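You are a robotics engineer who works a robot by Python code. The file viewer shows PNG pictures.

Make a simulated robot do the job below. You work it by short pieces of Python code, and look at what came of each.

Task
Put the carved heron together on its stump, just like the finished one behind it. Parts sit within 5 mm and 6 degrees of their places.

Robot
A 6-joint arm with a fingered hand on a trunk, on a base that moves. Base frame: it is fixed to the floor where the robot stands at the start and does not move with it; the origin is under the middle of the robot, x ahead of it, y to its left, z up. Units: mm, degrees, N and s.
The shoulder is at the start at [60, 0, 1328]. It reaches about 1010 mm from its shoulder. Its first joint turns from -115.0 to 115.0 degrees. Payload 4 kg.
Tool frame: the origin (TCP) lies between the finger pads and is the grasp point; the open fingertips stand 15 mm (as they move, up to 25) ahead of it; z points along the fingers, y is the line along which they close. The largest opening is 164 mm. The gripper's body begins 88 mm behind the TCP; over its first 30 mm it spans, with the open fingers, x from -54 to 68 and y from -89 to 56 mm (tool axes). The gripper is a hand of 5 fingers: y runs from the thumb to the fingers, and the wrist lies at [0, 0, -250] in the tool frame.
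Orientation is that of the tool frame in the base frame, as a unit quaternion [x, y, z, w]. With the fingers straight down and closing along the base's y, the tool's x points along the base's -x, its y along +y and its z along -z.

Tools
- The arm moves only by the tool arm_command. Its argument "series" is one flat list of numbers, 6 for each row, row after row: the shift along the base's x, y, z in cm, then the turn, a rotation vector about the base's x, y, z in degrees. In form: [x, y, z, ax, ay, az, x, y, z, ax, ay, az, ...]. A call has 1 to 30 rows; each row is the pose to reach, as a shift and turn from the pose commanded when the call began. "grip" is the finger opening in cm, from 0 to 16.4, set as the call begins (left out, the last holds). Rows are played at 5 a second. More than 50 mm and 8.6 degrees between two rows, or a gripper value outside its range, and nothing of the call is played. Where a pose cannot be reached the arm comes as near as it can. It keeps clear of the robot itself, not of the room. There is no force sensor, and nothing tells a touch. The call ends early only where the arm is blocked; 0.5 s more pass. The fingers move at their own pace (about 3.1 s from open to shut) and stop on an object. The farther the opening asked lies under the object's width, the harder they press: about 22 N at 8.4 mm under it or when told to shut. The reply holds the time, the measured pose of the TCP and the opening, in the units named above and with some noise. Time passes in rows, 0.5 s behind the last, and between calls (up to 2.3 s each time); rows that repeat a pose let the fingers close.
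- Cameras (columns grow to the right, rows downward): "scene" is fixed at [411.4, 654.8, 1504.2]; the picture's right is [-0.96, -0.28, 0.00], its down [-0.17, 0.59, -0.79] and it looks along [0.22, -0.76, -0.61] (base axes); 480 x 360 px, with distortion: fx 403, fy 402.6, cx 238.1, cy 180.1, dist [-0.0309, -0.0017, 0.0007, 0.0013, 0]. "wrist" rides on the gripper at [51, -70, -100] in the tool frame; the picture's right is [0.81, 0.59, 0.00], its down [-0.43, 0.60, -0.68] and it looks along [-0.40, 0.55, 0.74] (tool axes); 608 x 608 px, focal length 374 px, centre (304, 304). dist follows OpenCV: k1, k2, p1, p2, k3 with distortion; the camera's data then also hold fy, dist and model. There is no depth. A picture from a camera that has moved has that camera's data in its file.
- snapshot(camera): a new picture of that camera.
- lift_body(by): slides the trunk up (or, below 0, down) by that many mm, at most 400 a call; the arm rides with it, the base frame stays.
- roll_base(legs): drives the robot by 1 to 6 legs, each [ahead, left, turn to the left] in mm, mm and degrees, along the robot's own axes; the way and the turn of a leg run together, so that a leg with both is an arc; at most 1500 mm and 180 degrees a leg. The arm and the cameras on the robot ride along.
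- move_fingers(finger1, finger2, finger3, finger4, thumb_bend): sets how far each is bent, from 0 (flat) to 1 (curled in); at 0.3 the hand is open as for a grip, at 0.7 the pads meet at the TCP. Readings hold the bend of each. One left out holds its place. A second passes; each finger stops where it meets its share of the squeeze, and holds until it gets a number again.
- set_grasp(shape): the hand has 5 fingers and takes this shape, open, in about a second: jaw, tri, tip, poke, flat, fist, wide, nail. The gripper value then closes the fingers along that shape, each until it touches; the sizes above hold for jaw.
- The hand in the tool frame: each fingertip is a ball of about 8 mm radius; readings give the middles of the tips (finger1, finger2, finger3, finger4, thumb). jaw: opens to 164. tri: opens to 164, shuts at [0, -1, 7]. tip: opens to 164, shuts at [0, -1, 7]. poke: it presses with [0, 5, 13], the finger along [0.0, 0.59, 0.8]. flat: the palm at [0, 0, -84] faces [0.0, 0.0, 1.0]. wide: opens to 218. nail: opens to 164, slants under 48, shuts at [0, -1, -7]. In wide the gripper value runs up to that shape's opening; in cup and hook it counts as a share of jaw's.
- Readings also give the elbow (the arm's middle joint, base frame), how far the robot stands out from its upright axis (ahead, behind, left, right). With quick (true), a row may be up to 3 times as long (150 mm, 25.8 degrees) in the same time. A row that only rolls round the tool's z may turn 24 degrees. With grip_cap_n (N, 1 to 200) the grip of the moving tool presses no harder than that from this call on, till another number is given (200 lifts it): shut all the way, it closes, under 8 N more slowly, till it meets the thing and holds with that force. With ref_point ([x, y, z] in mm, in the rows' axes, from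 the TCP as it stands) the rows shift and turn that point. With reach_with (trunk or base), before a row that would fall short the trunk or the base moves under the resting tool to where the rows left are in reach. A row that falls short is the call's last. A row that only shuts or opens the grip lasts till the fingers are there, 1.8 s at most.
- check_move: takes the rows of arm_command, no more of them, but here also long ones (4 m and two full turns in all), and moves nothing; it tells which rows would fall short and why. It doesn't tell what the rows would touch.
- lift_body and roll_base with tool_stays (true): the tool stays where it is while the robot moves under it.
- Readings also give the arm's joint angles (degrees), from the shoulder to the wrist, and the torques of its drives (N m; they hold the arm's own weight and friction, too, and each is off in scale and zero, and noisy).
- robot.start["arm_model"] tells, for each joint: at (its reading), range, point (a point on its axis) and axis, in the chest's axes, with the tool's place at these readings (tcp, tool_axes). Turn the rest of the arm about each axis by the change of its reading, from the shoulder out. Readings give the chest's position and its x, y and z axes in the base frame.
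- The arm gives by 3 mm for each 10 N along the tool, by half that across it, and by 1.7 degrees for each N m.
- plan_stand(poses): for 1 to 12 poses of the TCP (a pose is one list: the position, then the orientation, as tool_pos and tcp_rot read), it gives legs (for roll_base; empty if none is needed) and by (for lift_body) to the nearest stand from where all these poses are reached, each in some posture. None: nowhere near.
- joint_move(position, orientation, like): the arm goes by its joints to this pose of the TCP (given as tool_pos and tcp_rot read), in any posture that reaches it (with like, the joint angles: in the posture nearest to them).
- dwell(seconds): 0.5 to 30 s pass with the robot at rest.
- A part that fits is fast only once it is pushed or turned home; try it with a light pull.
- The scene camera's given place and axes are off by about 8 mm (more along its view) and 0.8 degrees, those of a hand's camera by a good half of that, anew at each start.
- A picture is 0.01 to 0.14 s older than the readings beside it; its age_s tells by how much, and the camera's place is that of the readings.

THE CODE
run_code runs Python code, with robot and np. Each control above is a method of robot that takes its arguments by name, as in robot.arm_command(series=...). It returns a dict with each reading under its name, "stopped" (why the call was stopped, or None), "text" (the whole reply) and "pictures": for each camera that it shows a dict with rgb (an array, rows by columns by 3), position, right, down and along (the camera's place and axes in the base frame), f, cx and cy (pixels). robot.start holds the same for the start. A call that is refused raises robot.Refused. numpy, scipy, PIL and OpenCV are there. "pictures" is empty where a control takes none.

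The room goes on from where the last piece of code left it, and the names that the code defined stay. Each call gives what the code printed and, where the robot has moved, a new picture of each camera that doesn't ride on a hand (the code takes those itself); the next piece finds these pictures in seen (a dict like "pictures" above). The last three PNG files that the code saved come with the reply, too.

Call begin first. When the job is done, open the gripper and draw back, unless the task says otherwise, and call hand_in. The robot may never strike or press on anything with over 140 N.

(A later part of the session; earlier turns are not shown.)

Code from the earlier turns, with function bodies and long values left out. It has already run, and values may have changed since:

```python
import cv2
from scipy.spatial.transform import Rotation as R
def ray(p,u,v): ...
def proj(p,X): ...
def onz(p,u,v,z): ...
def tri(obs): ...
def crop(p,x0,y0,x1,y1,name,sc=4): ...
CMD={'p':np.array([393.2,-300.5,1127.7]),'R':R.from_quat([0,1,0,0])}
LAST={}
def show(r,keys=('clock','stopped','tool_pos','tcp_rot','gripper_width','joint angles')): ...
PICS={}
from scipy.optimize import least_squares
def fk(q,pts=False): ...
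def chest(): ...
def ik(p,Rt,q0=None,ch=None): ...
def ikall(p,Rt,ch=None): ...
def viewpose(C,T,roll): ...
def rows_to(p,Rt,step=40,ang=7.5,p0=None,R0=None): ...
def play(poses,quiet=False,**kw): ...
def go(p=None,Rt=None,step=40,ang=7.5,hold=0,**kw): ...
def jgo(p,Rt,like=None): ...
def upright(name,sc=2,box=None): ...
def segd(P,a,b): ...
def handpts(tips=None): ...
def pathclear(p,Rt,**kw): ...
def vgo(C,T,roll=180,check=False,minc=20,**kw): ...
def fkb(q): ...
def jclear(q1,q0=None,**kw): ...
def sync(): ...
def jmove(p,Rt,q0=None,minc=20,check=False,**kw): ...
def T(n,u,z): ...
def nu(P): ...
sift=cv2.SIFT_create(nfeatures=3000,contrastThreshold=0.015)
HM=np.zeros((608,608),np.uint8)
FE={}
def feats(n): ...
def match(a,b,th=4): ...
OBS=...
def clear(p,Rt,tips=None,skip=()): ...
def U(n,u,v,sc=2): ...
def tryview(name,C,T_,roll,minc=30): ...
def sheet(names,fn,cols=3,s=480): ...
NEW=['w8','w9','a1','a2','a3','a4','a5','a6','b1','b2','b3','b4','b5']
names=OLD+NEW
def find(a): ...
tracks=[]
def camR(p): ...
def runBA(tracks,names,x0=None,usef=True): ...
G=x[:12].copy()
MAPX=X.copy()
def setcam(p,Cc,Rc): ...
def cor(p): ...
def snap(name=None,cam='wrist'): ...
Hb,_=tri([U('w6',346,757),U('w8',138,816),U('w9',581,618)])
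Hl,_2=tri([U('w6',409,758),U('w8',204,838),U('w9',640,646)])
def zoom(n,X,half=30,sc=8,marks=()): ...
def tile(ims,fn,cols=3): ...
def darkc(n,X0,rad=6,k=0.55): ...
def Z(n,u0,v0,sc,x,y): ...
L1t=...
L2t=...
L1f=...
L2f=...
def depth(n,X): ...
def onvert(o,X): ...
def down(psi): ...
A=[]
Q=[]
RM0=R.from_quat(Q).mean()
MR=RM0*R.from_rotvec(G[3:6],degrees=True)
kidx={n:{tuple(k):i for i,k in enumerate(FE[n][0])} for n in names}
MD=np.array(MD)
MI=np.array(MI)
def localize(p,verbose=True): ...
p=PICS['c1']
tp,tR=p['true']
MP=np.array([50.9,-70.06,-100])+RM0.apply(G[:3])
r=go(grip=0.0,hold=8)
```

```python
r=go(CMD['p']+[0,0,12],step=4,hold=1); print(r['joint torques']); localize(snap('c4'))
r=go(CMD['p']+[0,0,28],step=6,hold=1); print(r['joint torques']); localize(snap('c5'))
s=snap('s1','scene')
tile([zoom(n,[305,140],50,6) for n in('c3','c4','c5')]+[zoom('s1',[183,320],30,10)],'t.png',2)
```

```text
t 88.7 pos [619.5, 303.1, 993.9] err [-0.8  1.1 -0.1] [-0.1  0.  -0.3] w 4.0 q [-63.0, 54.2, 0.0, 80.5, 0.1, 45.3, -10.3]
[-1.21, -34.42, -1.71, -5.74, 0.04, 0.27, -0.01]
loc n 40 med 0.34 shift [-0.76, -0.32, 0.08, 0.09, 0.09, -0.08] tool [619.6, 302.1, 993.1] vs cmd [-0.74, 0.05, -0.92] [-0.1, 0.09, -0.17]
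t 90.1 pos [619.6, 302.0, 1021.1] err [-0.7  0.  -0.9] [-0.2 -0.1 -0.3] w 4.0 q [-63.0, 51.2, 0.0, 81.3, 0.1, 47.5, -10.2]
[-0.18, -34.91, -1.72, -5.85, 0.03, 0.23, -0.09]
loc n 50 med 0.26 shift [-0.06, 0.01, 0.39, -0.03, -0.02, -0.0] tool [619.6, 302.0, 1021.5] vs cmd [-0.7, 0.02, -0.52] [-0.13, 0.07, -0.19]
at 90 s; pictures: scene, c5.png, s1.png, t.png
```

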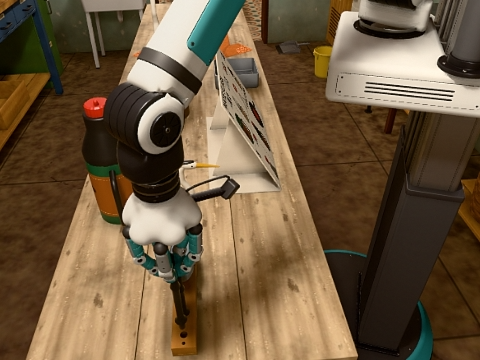

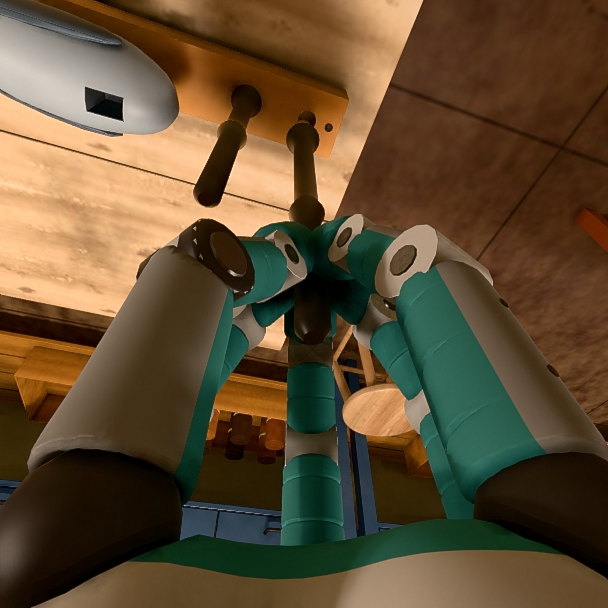

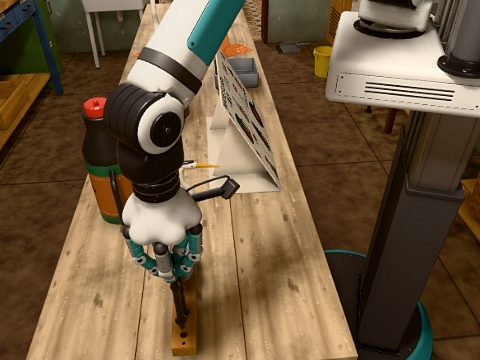

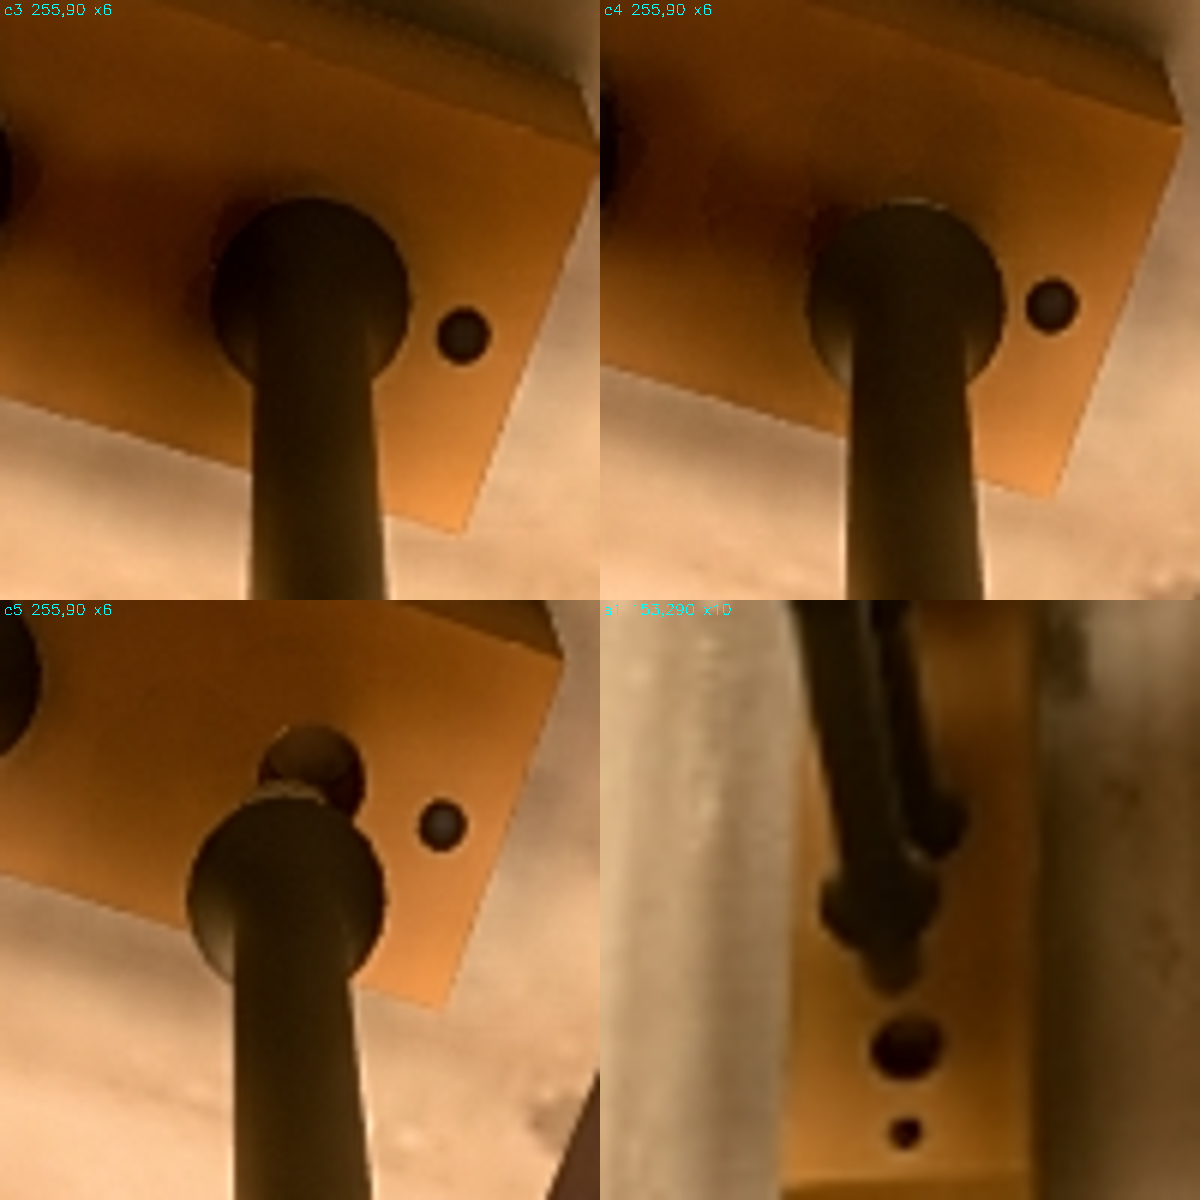

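```python
OBS.pop('leg1');OBS['flask']=([909,0,800],[909,0,1000],62);OBS['flasktop']=([909,0,1000],[909,0,1075],40)
go([620,302,1200]); go([790,-100,1200]); go([Hl[0],Hl[1],1190]); r=go([Hl[0],Hl[1],1040],step=30,hold=2)
localize(snap('c6'))
tile([zoom('c6',[305,140],50,10,[Hl,Hb])],'t.png',1)
```

```text
t 91.6 pos [618.8, 302.1, 1200.5] err [-1.2  0.1  0.5] [-0.1 -0.1 -0.3] w 3.9 q [-63.1, 36.4, 0.0, 78.7, 0.1, 64.8, -10.2]
t 94.3 pos [789.0, -101.1, 1200.8] err [-1.  -1.1  0.8] [ 0.   0.1 -0.1] w 3.8 q [-18.8, 14.5, 0.0, 111.7, 0.2, 53.9, -54.5]
t 95.9 pos [961.0, -205.9, 1189.5] err [ 0.   0.5 -0.5] [-0.1  0.4 -0.3] w 3.8 q [-4.5, 36.8, 0.0, 79.7, 0.0, 63.6, -68.7]
t 97.7 pos [960.6, -206.2, 1038.9] err [-0.4  0.2 -1.1] [-0.2  0.3 -0.3] w 4.0 q [-4.4, 49.2, 0.0, 82.3, -0.1, 48.6, -68.7]
loc n 77 med 0.29 shift [-1.22, 0.15, 0.14, 0.14, 0.06, -0.05] tool [960.1, -206.3, 1038.5] vs cmd [-0.87, 0.14, -1.47] [-0.12, 0.08, -0.17]
at 98 s; pictures: scene, c6.png, t.png
```

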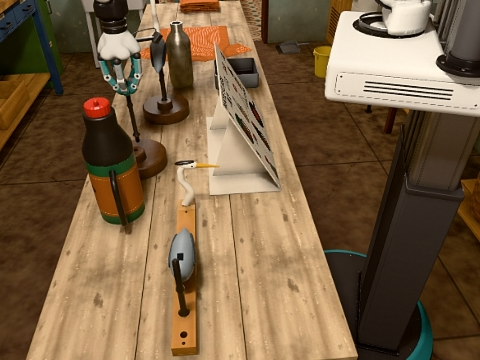

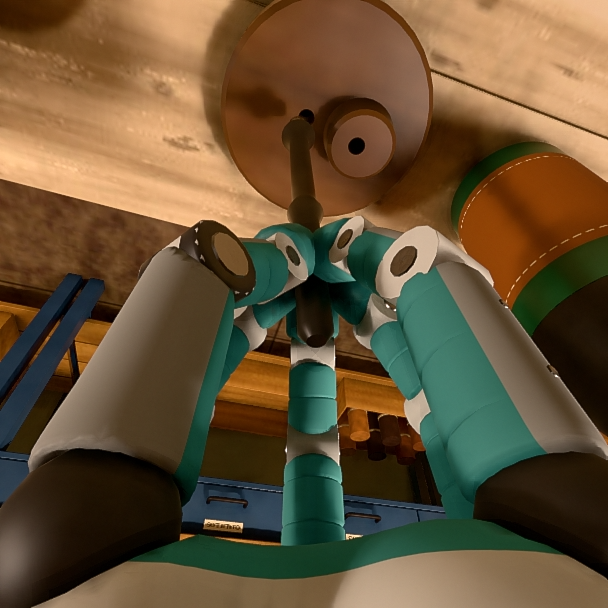

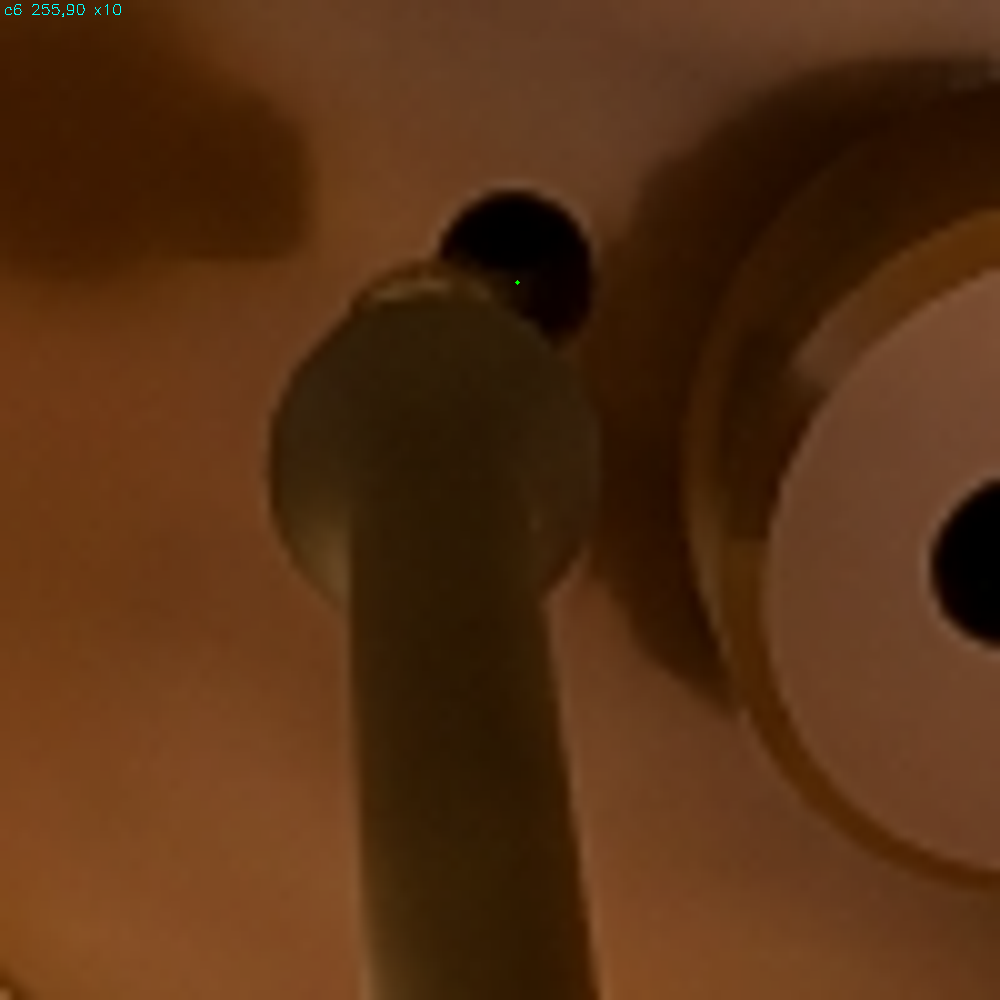

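```python
def toolcam():
    M=MR.as_matrix();return dict(position=MP,right=M[:,0],down=M[:,1],along=M[:,2],f=374.5,cx=303.5,cy=303.5)
TC=toolcam()
def zt(u0,v0,sc,x,y): return u0+(x+.5)/sc-.5,v0+(y+.5)/sc-.5
print('foot c3',onz(TC,*zt(255,90,6,310,297),153),'c5',onz(TC,*zt(255,90,6,287,298),153),'c6',onz(TC,*zt(255,90,10,434,462),153))
r=robot.dwell(seconds=3);LAST.update(r);print(r['fingertips'],r['gripper_width']);localize(snap('c7'))
tile([zoom(n,[305,140],40,6) for n in('c5','c6','c7')]+[zoom(n,[312,315],40,6) for n in('c5','c6','c7')],'t.png',3)
```

```text
foot c3 [ -1.2   0.2 153. ] c5 [ -3.3  -1.1 153. ] c6 [ -4.4  -4.6 153. ]
[[10.1, -2.5, 6.6], [6.3, 9.4, 7.9], [-6.6, 9.1, 7.3], [-11.4, -2.8, 6.0], [0.6, -9.8, 8.0]] 3.9
loc n 85 med 0.3 shift [-1.16, 0.11, -0.01, 0.14, 0.05, -0.05] tool [960.1, -206.3, 1038.5] vs cmd [-0.89, 0.1, -1.5] [-0.12, 0.08, -0.18]
at 101 s; pictures: scene, c7.png, t.png
```

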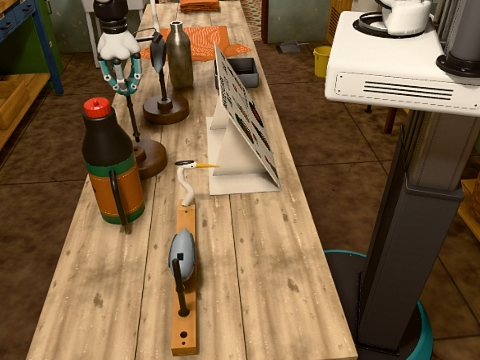

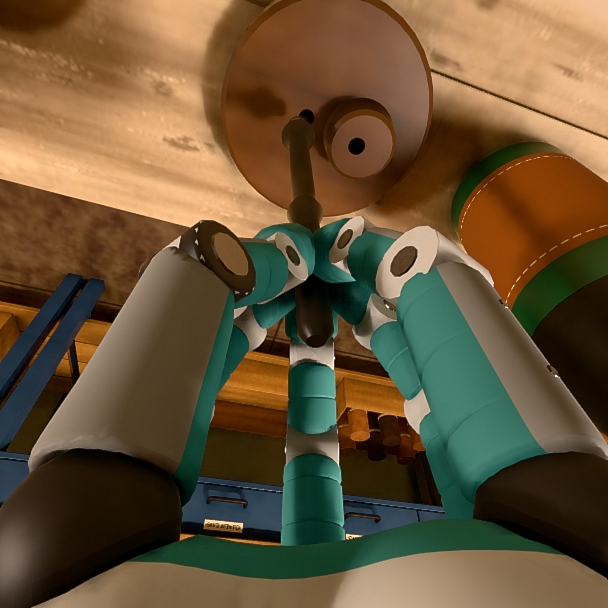

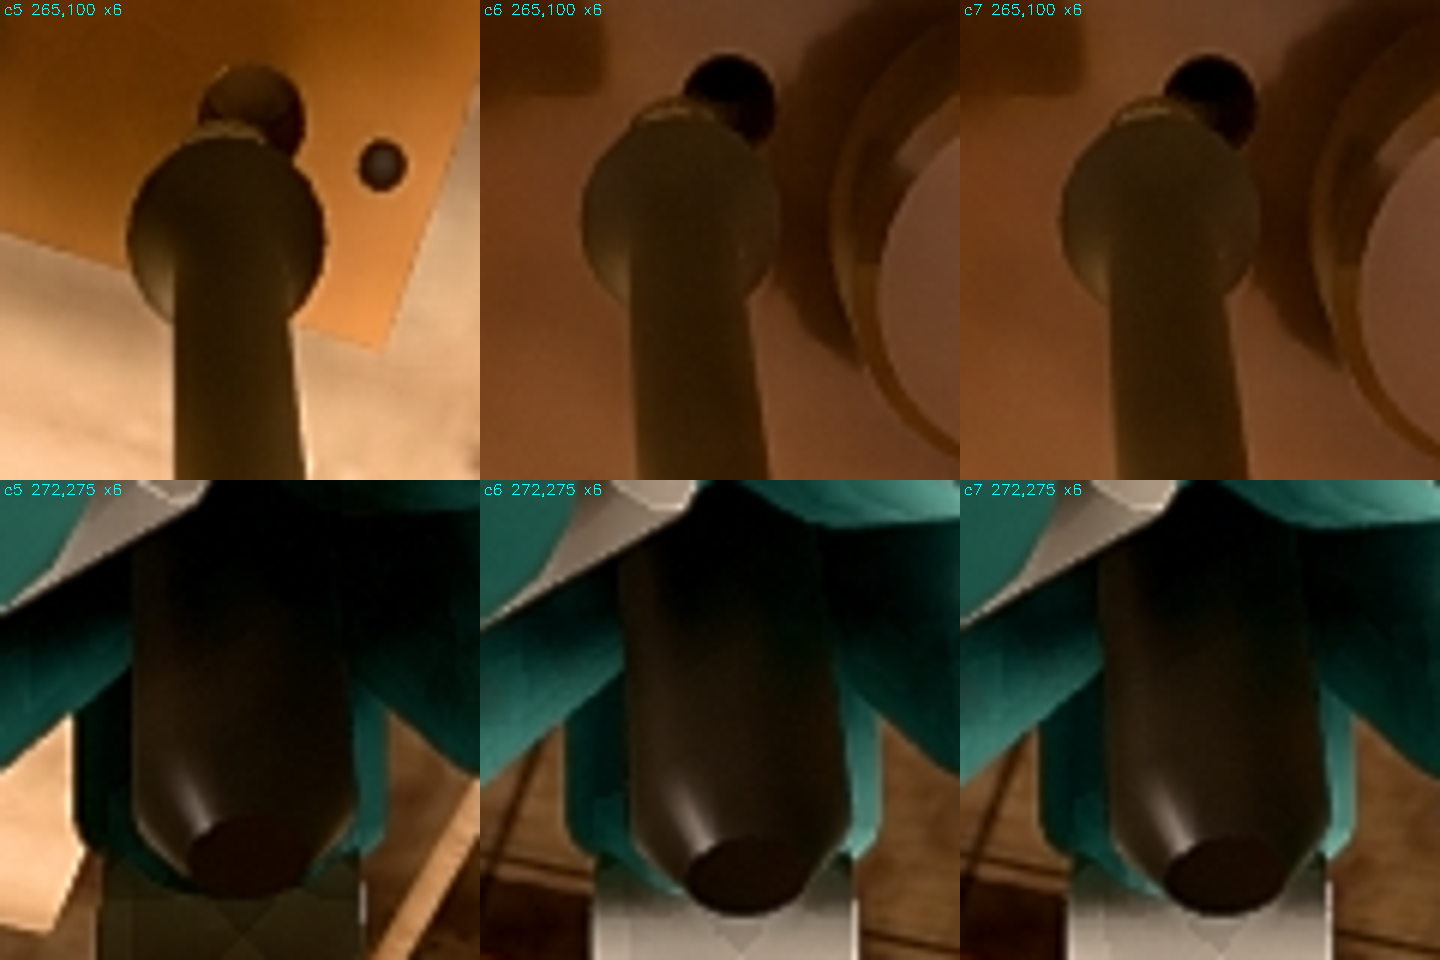

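```python
top=onz(TC,*zt(272,275,6,264,397),-22.9);foot=onz(TC,*zt(265,100,6,1160-960,216),153)
print(onz(TC,*zt(272,275,6,246,377),-22.9),top,foot)
hole=onz(PICS['c7'],*zt(255,90,10,517,272),Hl[2]);hb=darkc('c7',Hb,10);print(hole,Hl,onz(PICS['c7'],hb[0],hb[1],Hb[2]),Hb)
def align(a,b):
    a=a/np.linalg.norm(a);b=b/np.linalg.norm(b);c=np.cross(a,b);s=np.linalg.norm(c)
    return R.from_rotvec(c/(s+1e-12)*np.arctan2(s,a@b))
tp,tR=PICS['c7']['true'];ax=(foot-top)/np.linalg.norm(foot-top)
dR=align(tR.apply(ax),np.array([0,0,-1.]));print(dR.as_rotvec(degrees=True))
tgtR=dR*tR;tgtfoot=np.array([Hl[0],Hl[1],Hl[2]+2.7+27]);tgtp=tgtfoot-tgtR.apply(foot)
go(CMD['p']+(tgtp-tp),dR*CMD['R'],step=5,ang=1,hold=2);localize(snap('c8'))
s=snap('s2','scene')
tile([zoom('c8',[300,130],35,10,[Hl,Hb]),zoom('s2',[135,150],35,10),zoom('c8',[312,315],40,6)],'t.png',2)
```

```text
[ -0.4   0.7 -22.9] [ -0.6   2.5 -22.9] [ -4.3  -4.7 153. ]
[ 960.5 -206.9  839.1] [ 961.  -206.4  839.1] [ 948.2 -171.   864.3] [ 948.3 -171.   864.3]
[2.7 0.4 0. ]
t 102.1 pos [958.7, -208.0, 1023.6] err [-1.7 -0.3  0.1] [-0.2 -0.2 -0.1] w 3.9 q [-3.2, 50.6, 0.0, 82.2, 3.6, 47.2, -72.4]
loc n 55 med 0.29 shift [0.09, -0.0, -0.25, 0.02, -0.09, 0.0] tool [959.3, -207.7, 1023.1] vs cmd [-1.18, 0.04, -0.41] [-0.11, -0.17, -0.19]
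at 102 s; pictures: scene, c8.png, s2.png, t.png
```

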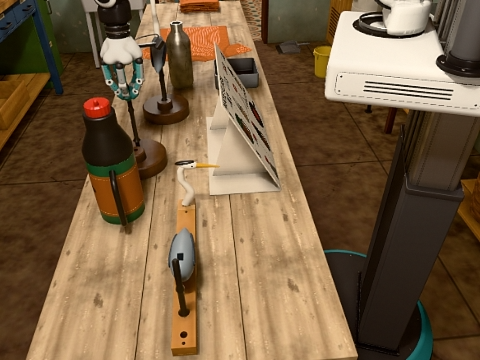

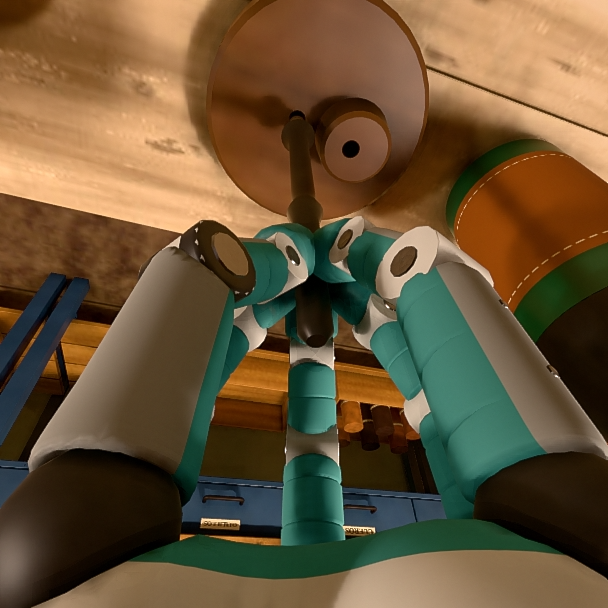

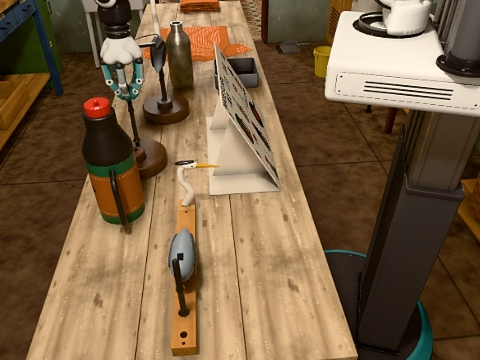

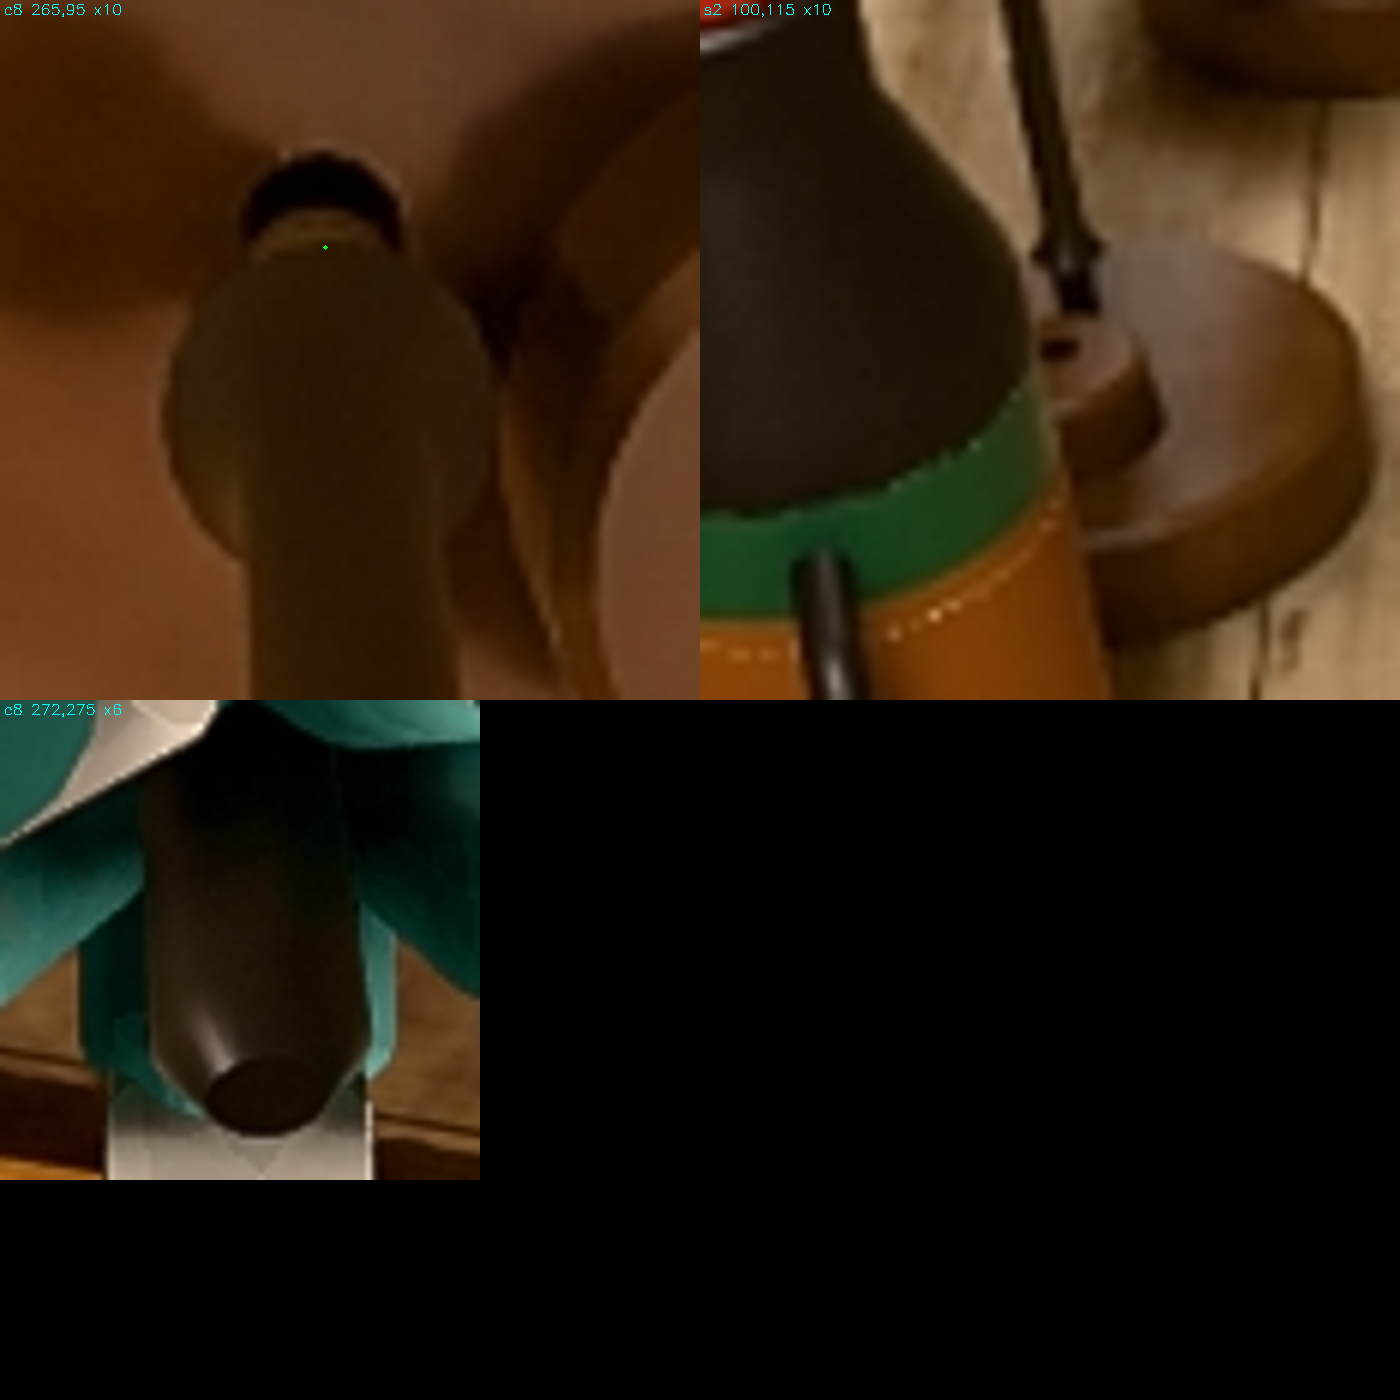

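```python
foot=onz(TC,*zt(265,95,10,331,412),153);tp,tR=PICS['c8']['true'];fw=tp+tR.apply(foot);tw=tp+tR.apply(top)
hole=onz(PICS['c8'],*zt(265,95,10,323,237),Hl[2]);print(foot,fw,tw,hole)
tipxy=fw+(fw-tw)*22/176;d=(hole+Hl)/2-tipxy;d[2]=0;print(d)
go(CMD['p']+d+[0,0,-6],step=3,hold=1);localize(snap('c9'))
r=go(CMD['p']+[0,0,-10],step=2,hold=1);localize(snap('c10'));print(r['joint torques'])
tile([zoom(n,[300,130],35,8,[Hl,Hb]) for n in('c9','c10')]+[zoom(n,[312,315],35,8) for n in('c9','c10')],'t.png',2)
```

```text
[ -4.5  -4.8 153. ] [ 961.6 -206.6  869.9] [ 960.6 -206.5 1046. ] [ 960.5 -207.   839.1]
[-0.9 -0.1  0. ]
t 103.0 pos [958.4, -207.6, 1017.4] err [-1.1  0.3 -0.1] [-0.2 -0.2 -0.1] w 3.9 q [-3.2, 51.2, 0.0, 82.2, 3.7, 46.7, -72.5]
loc n 52 med 0.29 shift [-1.41, 0.2, -0.09, 0.05, 0.05, 0.0] tool [959.3, -207.6, 1018.5] vs cmd [-0.18, 0.27, 1.0] [-0.08, -0.18, -0.24]
t 104.4 pos [960.4, -207.2, 1007.7] err [0.9 0.7 0.2] [-0.2 -0.2 -0.1] w 3.9 q [-3.2, 52.2, 0.0, 81.9, 3.7, 45.9, -72.5]
loc n 56 med 0.28 shift [-1.85, -0.66, 0.8, 0.02, -0.09, 0.07] tool [959.1, -207.7, 1007.4] vs cmd [-0.36, 0.13, -0.04] [-0.06, -0.15, -0.25]
[-1.51, -35.01, -1.84, -5.41, 0.08, 0.03, 0.0]
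at 104 s; pictures: scene, c9.png, c10.png, t.png
```

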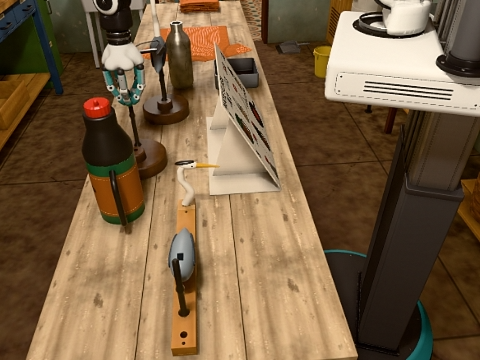

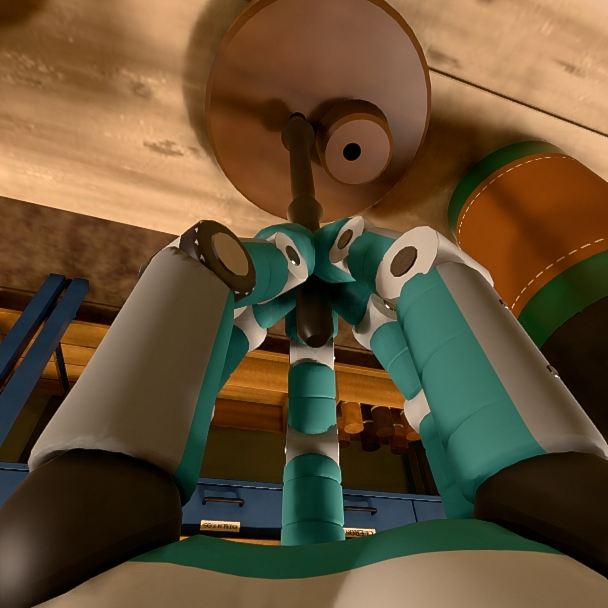

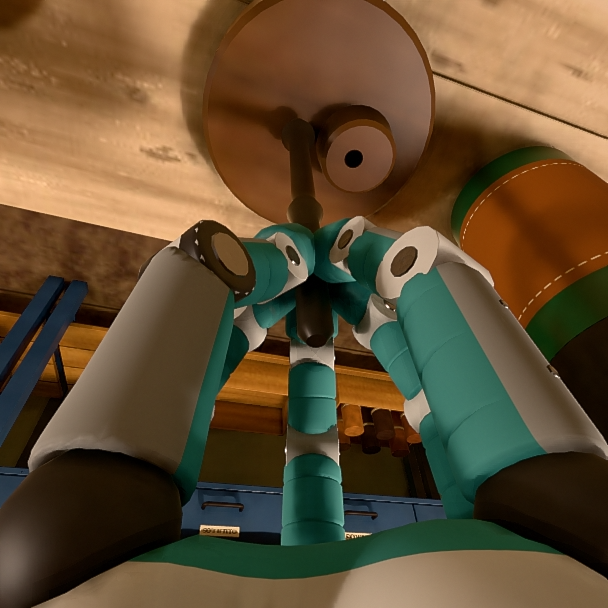

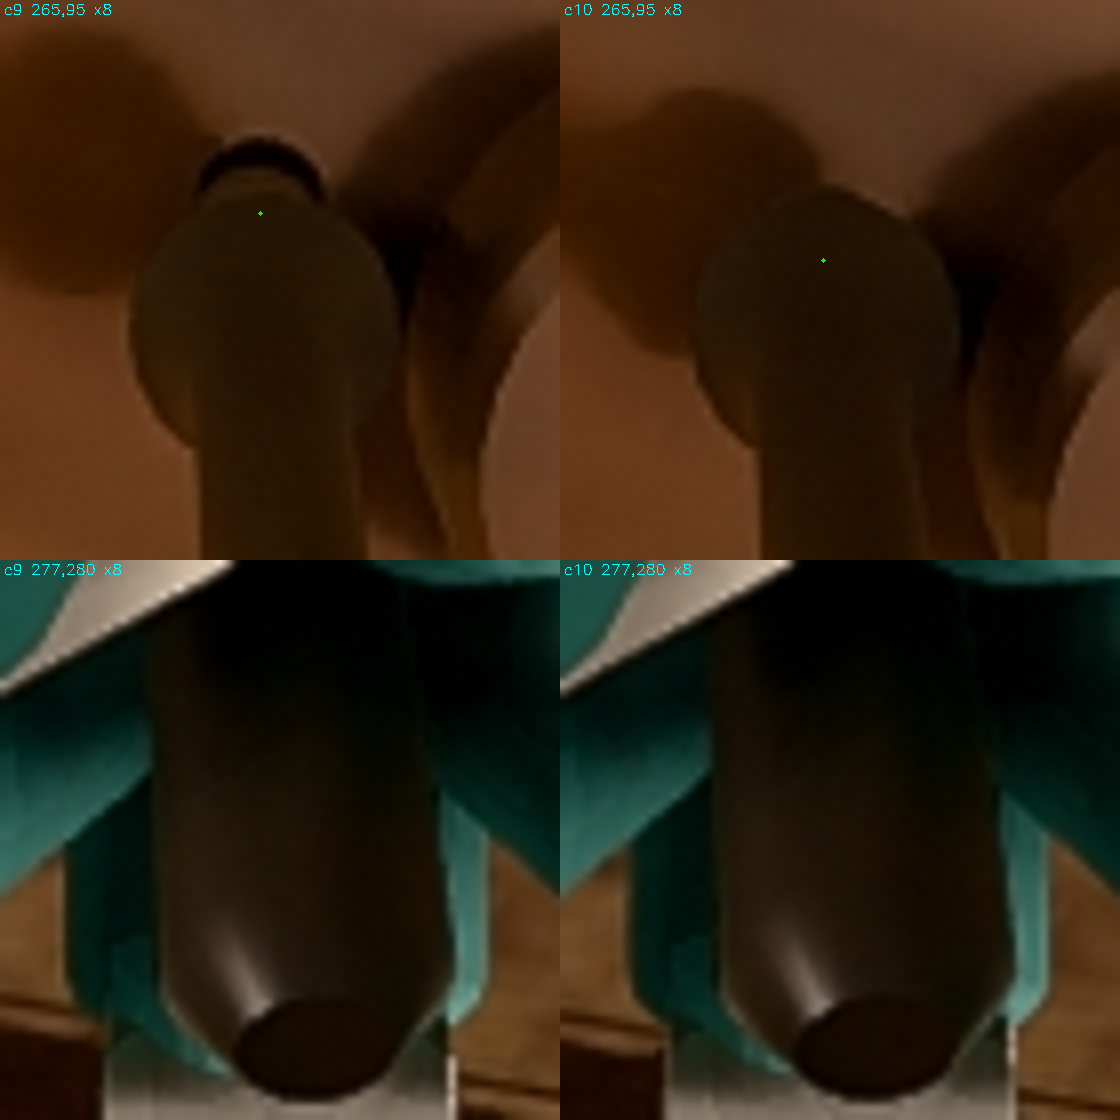

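```python
nm=[]
for i,dz in enumerate((-5,-4,-3,-3,-3)):
    r=go(CMD['p']+[0,0,dz],step=2,hold=1,quiet=True);n=f'd{i}';tp,tR=localize(snap(n),False);nm.append(n)
    print(round(CMD['p'][2],1),r['tool_pos'],tp,r['joint torques'],r['gripper_width'])
tile([zoom(n,[300,135],25,6,[Hl,Hb]) for n in nm]+[zoom(n,[314,335],25,6) for n in nm],'t.png',5)
```

```text
1002.5 [959.1, -208.6, 1001.8] [ 958.7 -207.8 1002.8] [-0.54, -34.63, -1.69, -5.82, 0.13, 0.1, -0.08] 3.9
998.5 [960.5, -208.3, 999.7] [ 959.8 -207.6  998.6] [-1.03, -35.7, -1.83, -5.18, 0.05, 0.09, -0.04] 3.6
995.5 [959.4, -208.4, 995.3] [ 959.2 -207.1  995.4] [-1.04, -35.76, -1.72, -5.35, 0.03, 0.13, -0.06] 4.2
992.5 [959.5, -209.0, 992.8] [ 958.7 -207.7  992.8] [-0.9, -35.02, -1.81, -5.71, 0.1, 0.08, -0.06] 4.3
989.5 [960.1, -208.4, 990.9] [ 959.  -207.8  990.8] [-1.27, -33.36, -1.66, -4.79, 0.01, 0.08, 0.01] 4.3
at 109 s; pictures: scene, d3.png, d4.png, t.png
```

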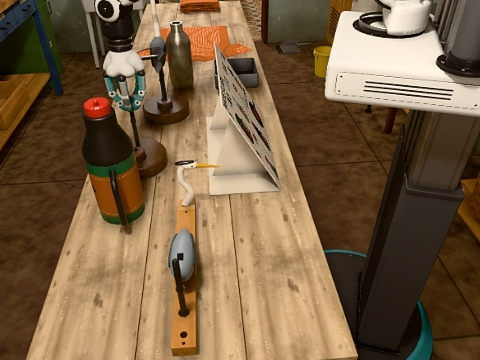

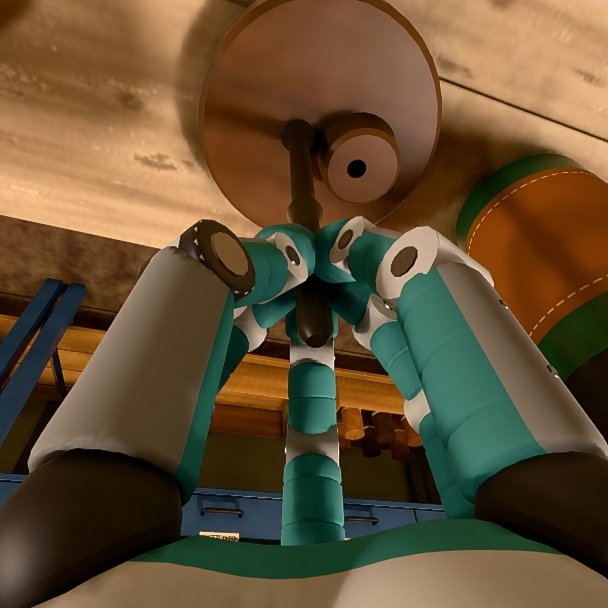

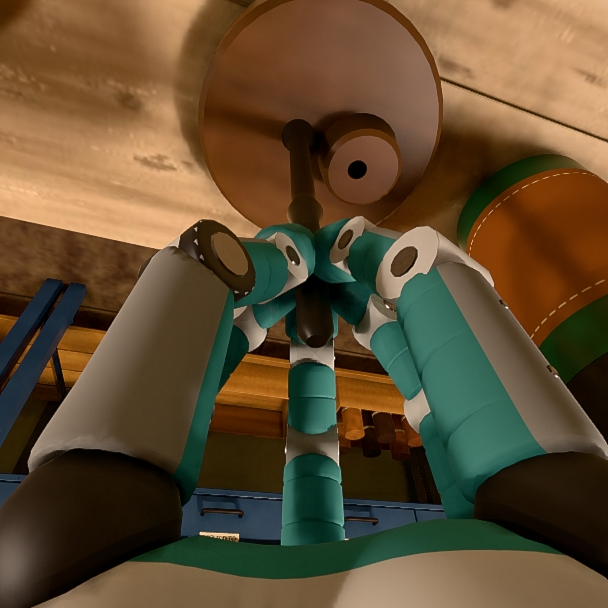

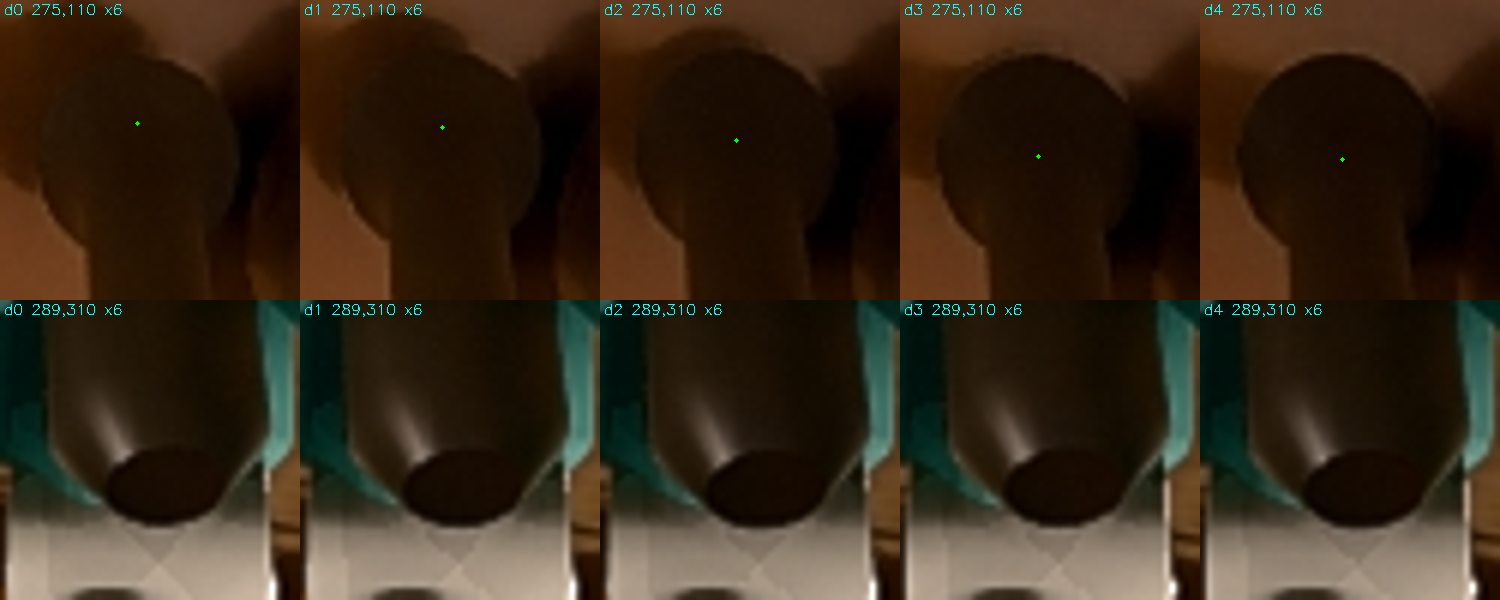

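```python
nm=[]
for i,dz in enumerate((-2,-2,-2)):
    r=go(CMD['p']+[0,0,dz],step=2,hold=1,quiet=True);n=f'd{i+5}';tp,tR=localize(snap(n),False);nm.append(n)
    print(round(CMD['p'][2],1),r['tool_pos'],tp,r['joint torques'],r['gripper_width'])
tile([zoom(n,[300,135],25,6,[Hl,Hb]) for n in nm]+[zoom(n,[314,335],25,6) for n in nm],'t.png',3)
```

```text
987.5 [960.4, -207.1, 990.7] [ 959.5 -207.4  990.7] [-1.26, -30.0, -1.67, -3.79, -0.02, 0.13, 0.04] 4.5
985.5 [959.8, -207.7, 989.8] [ 960.  -207.8  990.4] [-0.88, -26.21, -1.64, -2.95, 0.03, 0.17, -0.05] 4.5
983.5 [961.6, -207.4, 990.1] [ 960.7 -207.5  990.5] [-1.01, -23.47, -1.76, -2.22, -0.07, 0.1, -0.04] 4.5
at 110 s; pictures: scene, d6.png, d7.png, t.png
```

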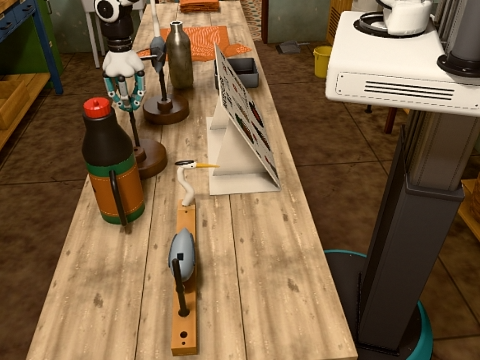

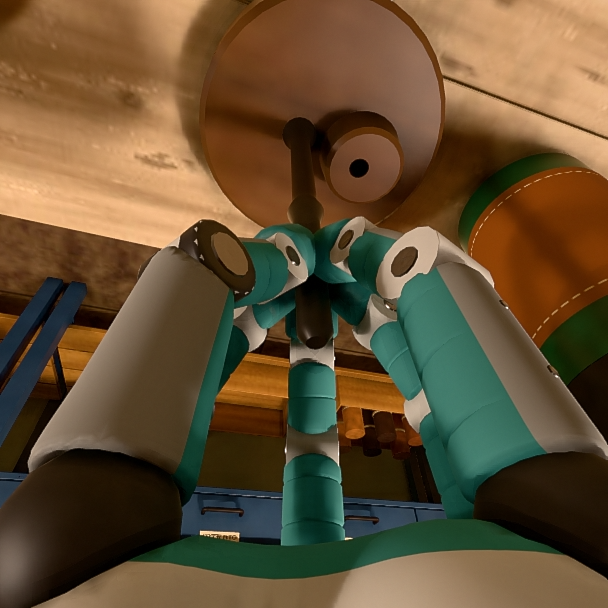

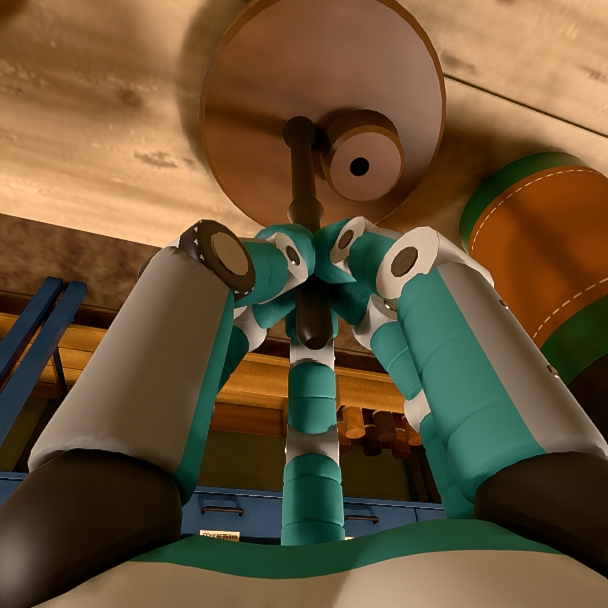

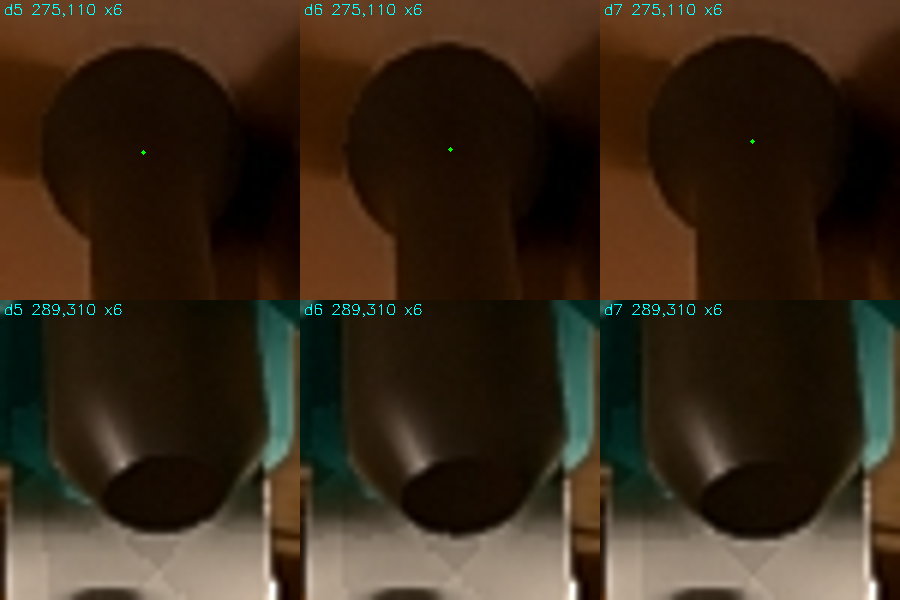

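```python
nm=[]
for i,z in enumerate((990.5,992.5,994.5)):
    r=go([CMD['p'][0],CMD['p'][1],z],step=2,hold=1,quiet=True);n=f'e{i}';tp,tR=localize(snap(n),False);nm.append(n)
    print(round(CMD['p'][2],1),r['tool_pos'],tp,r['joint torques'],r['gripper_width'])
tile([zoom(n,[300,135],25,6,[Hl,Hb]) for n in nm]+[zoom(n,[314,335],25,6) for n in nm],'t.png',3)
```

```text
990.5 [959.3, -208.9, 990.5] [ 959.3 -207.6  990.8] [-1.26, -34.82, -1.84, -4.91, -0.02, 0.07, 0.01] 4.2
992.5 [960.2, -208.2, 992.3] [ 959.5 -207.7  992.2] [-0.82, -35.23, -1.75, -5.52, 0.11, 0.14, -0.06] 4.4
994.5 [960.4, -208.2, 995.5] [ 959.1 -207.7  994.7] [-0.48, -35.12, -1.59, -5.25, 0.14, 0.07, -0.08] 4.3
at 113 s; pictures: scene, e1.png, e2.png, t.png
```

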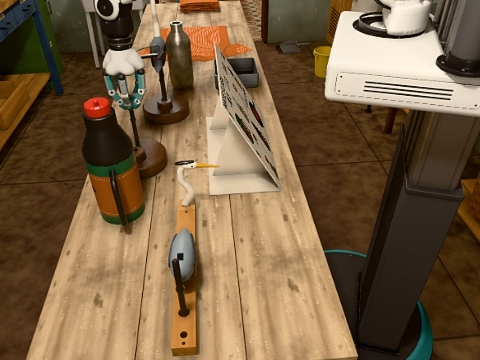

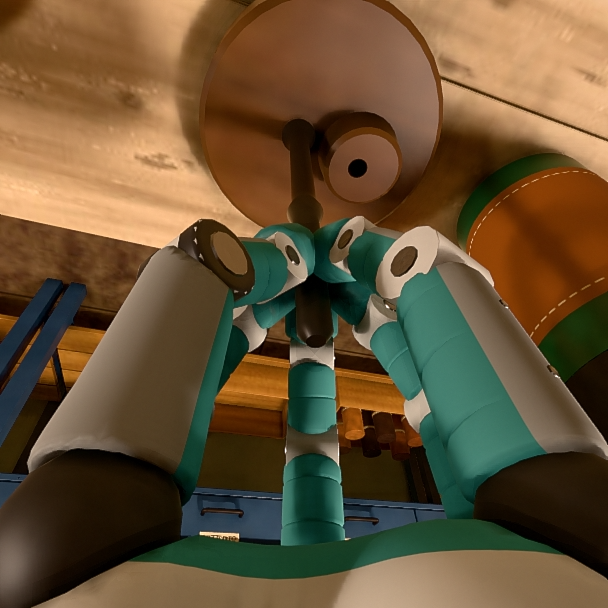

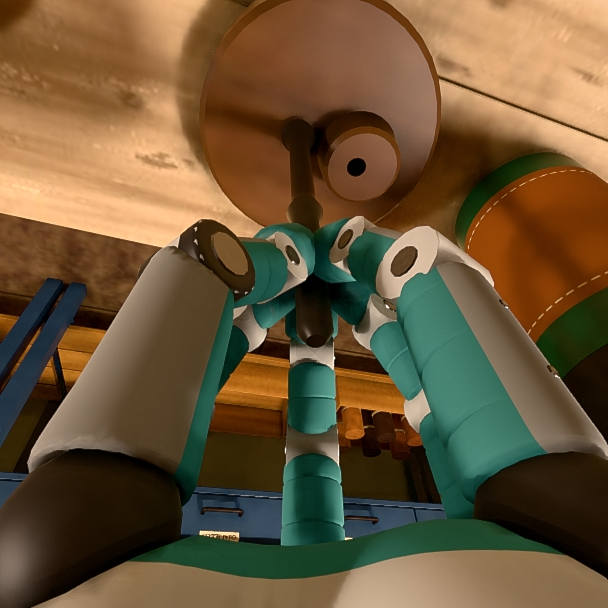

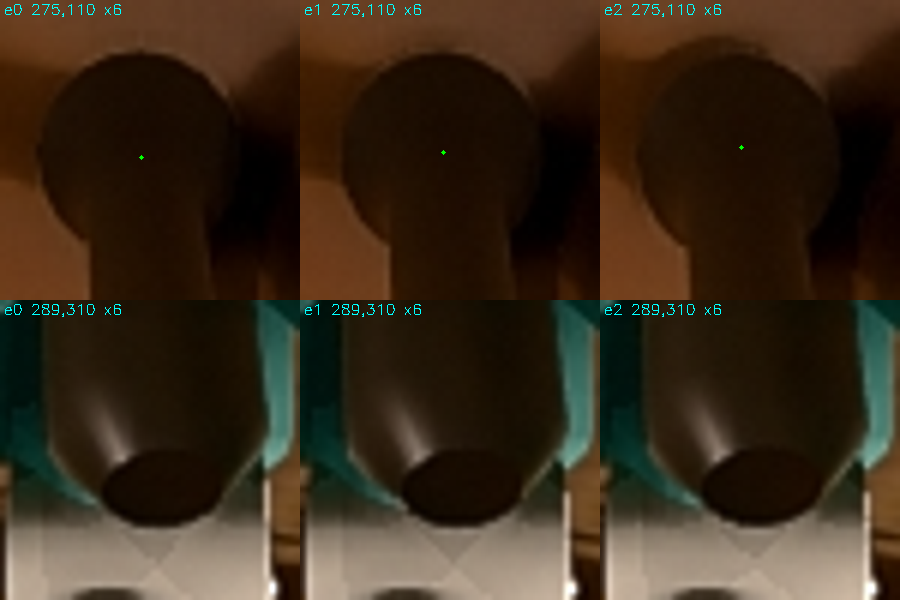

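```python
r=go([CMD['p'][0],CMD['p'][1],988.5],step=2,hold=1);print(r['joint torques'])
r=go([CMD['p'][0],CMD['p'][1],990],step=2)
r=go(grip=4.0,hold=6);localize(snap('e3'))
r=go(CMD['p']+[0,0,70],step=15,hold=1);localize(snap('e4'))
```

```text
t 113.7 pos [960.8, -208.5, 991.5] err [ 1.3 -0.6  3. ] [-0.1 -0.2 -0.2] w 4.3 q [-3.2, 54.2, 0.0, 81.2, 3.8, 44.6, -72.6]
[-1.05, -31.18, -1.81, -4.69, 0.01, 0.18, -0.02]
t 114.2 pos [960.8, -208.9, 991.5] err [ 1.3 -1.   1.5] [-0.1 -0.2 -0.2] w 4.3 q [-3.2, 54.2, 0.0, 81.2, 3.8, 44.6, -72.7]
t 117.0 pos [958.7, -209.0, 989.6] err [-0.8 -1.1 -0.4] [-0.1 -0.1 -0.3] w 39.8 q [-3.2, 54.2, 0.0, 81.3, 3.8, 44.5, -72.7]
loc n 58 med 0.21 shift [0.35, 0.56, -0.48, 0.04, 0.05, 0.07] tool [959.3, -207.8, 989.5] vs cmd [-0.21, 0.02, -0.54] [-0.08, -0.18, -0.25]
t 118.8 pos [959.5, -208.0, 1060.1] err [ 0.  -0.1  0.1] [-0.1 -0.1 -0.3] w 39.8 q [-3.2, 46.9, 0.0, 82.8, 3.5, 50.2, -72.2]
loc n 104 med 0.21 shift [0.01, -0.3, -0.23, -0.04, 0.11, -0.08] tool [959.2, -207.8, 1059.4] vs cmd [-0.33, 0.04, -0.59] [-0.1, -0.2, -0.23]
at 119 s; pictures: scene, e3.png, e4.png
```

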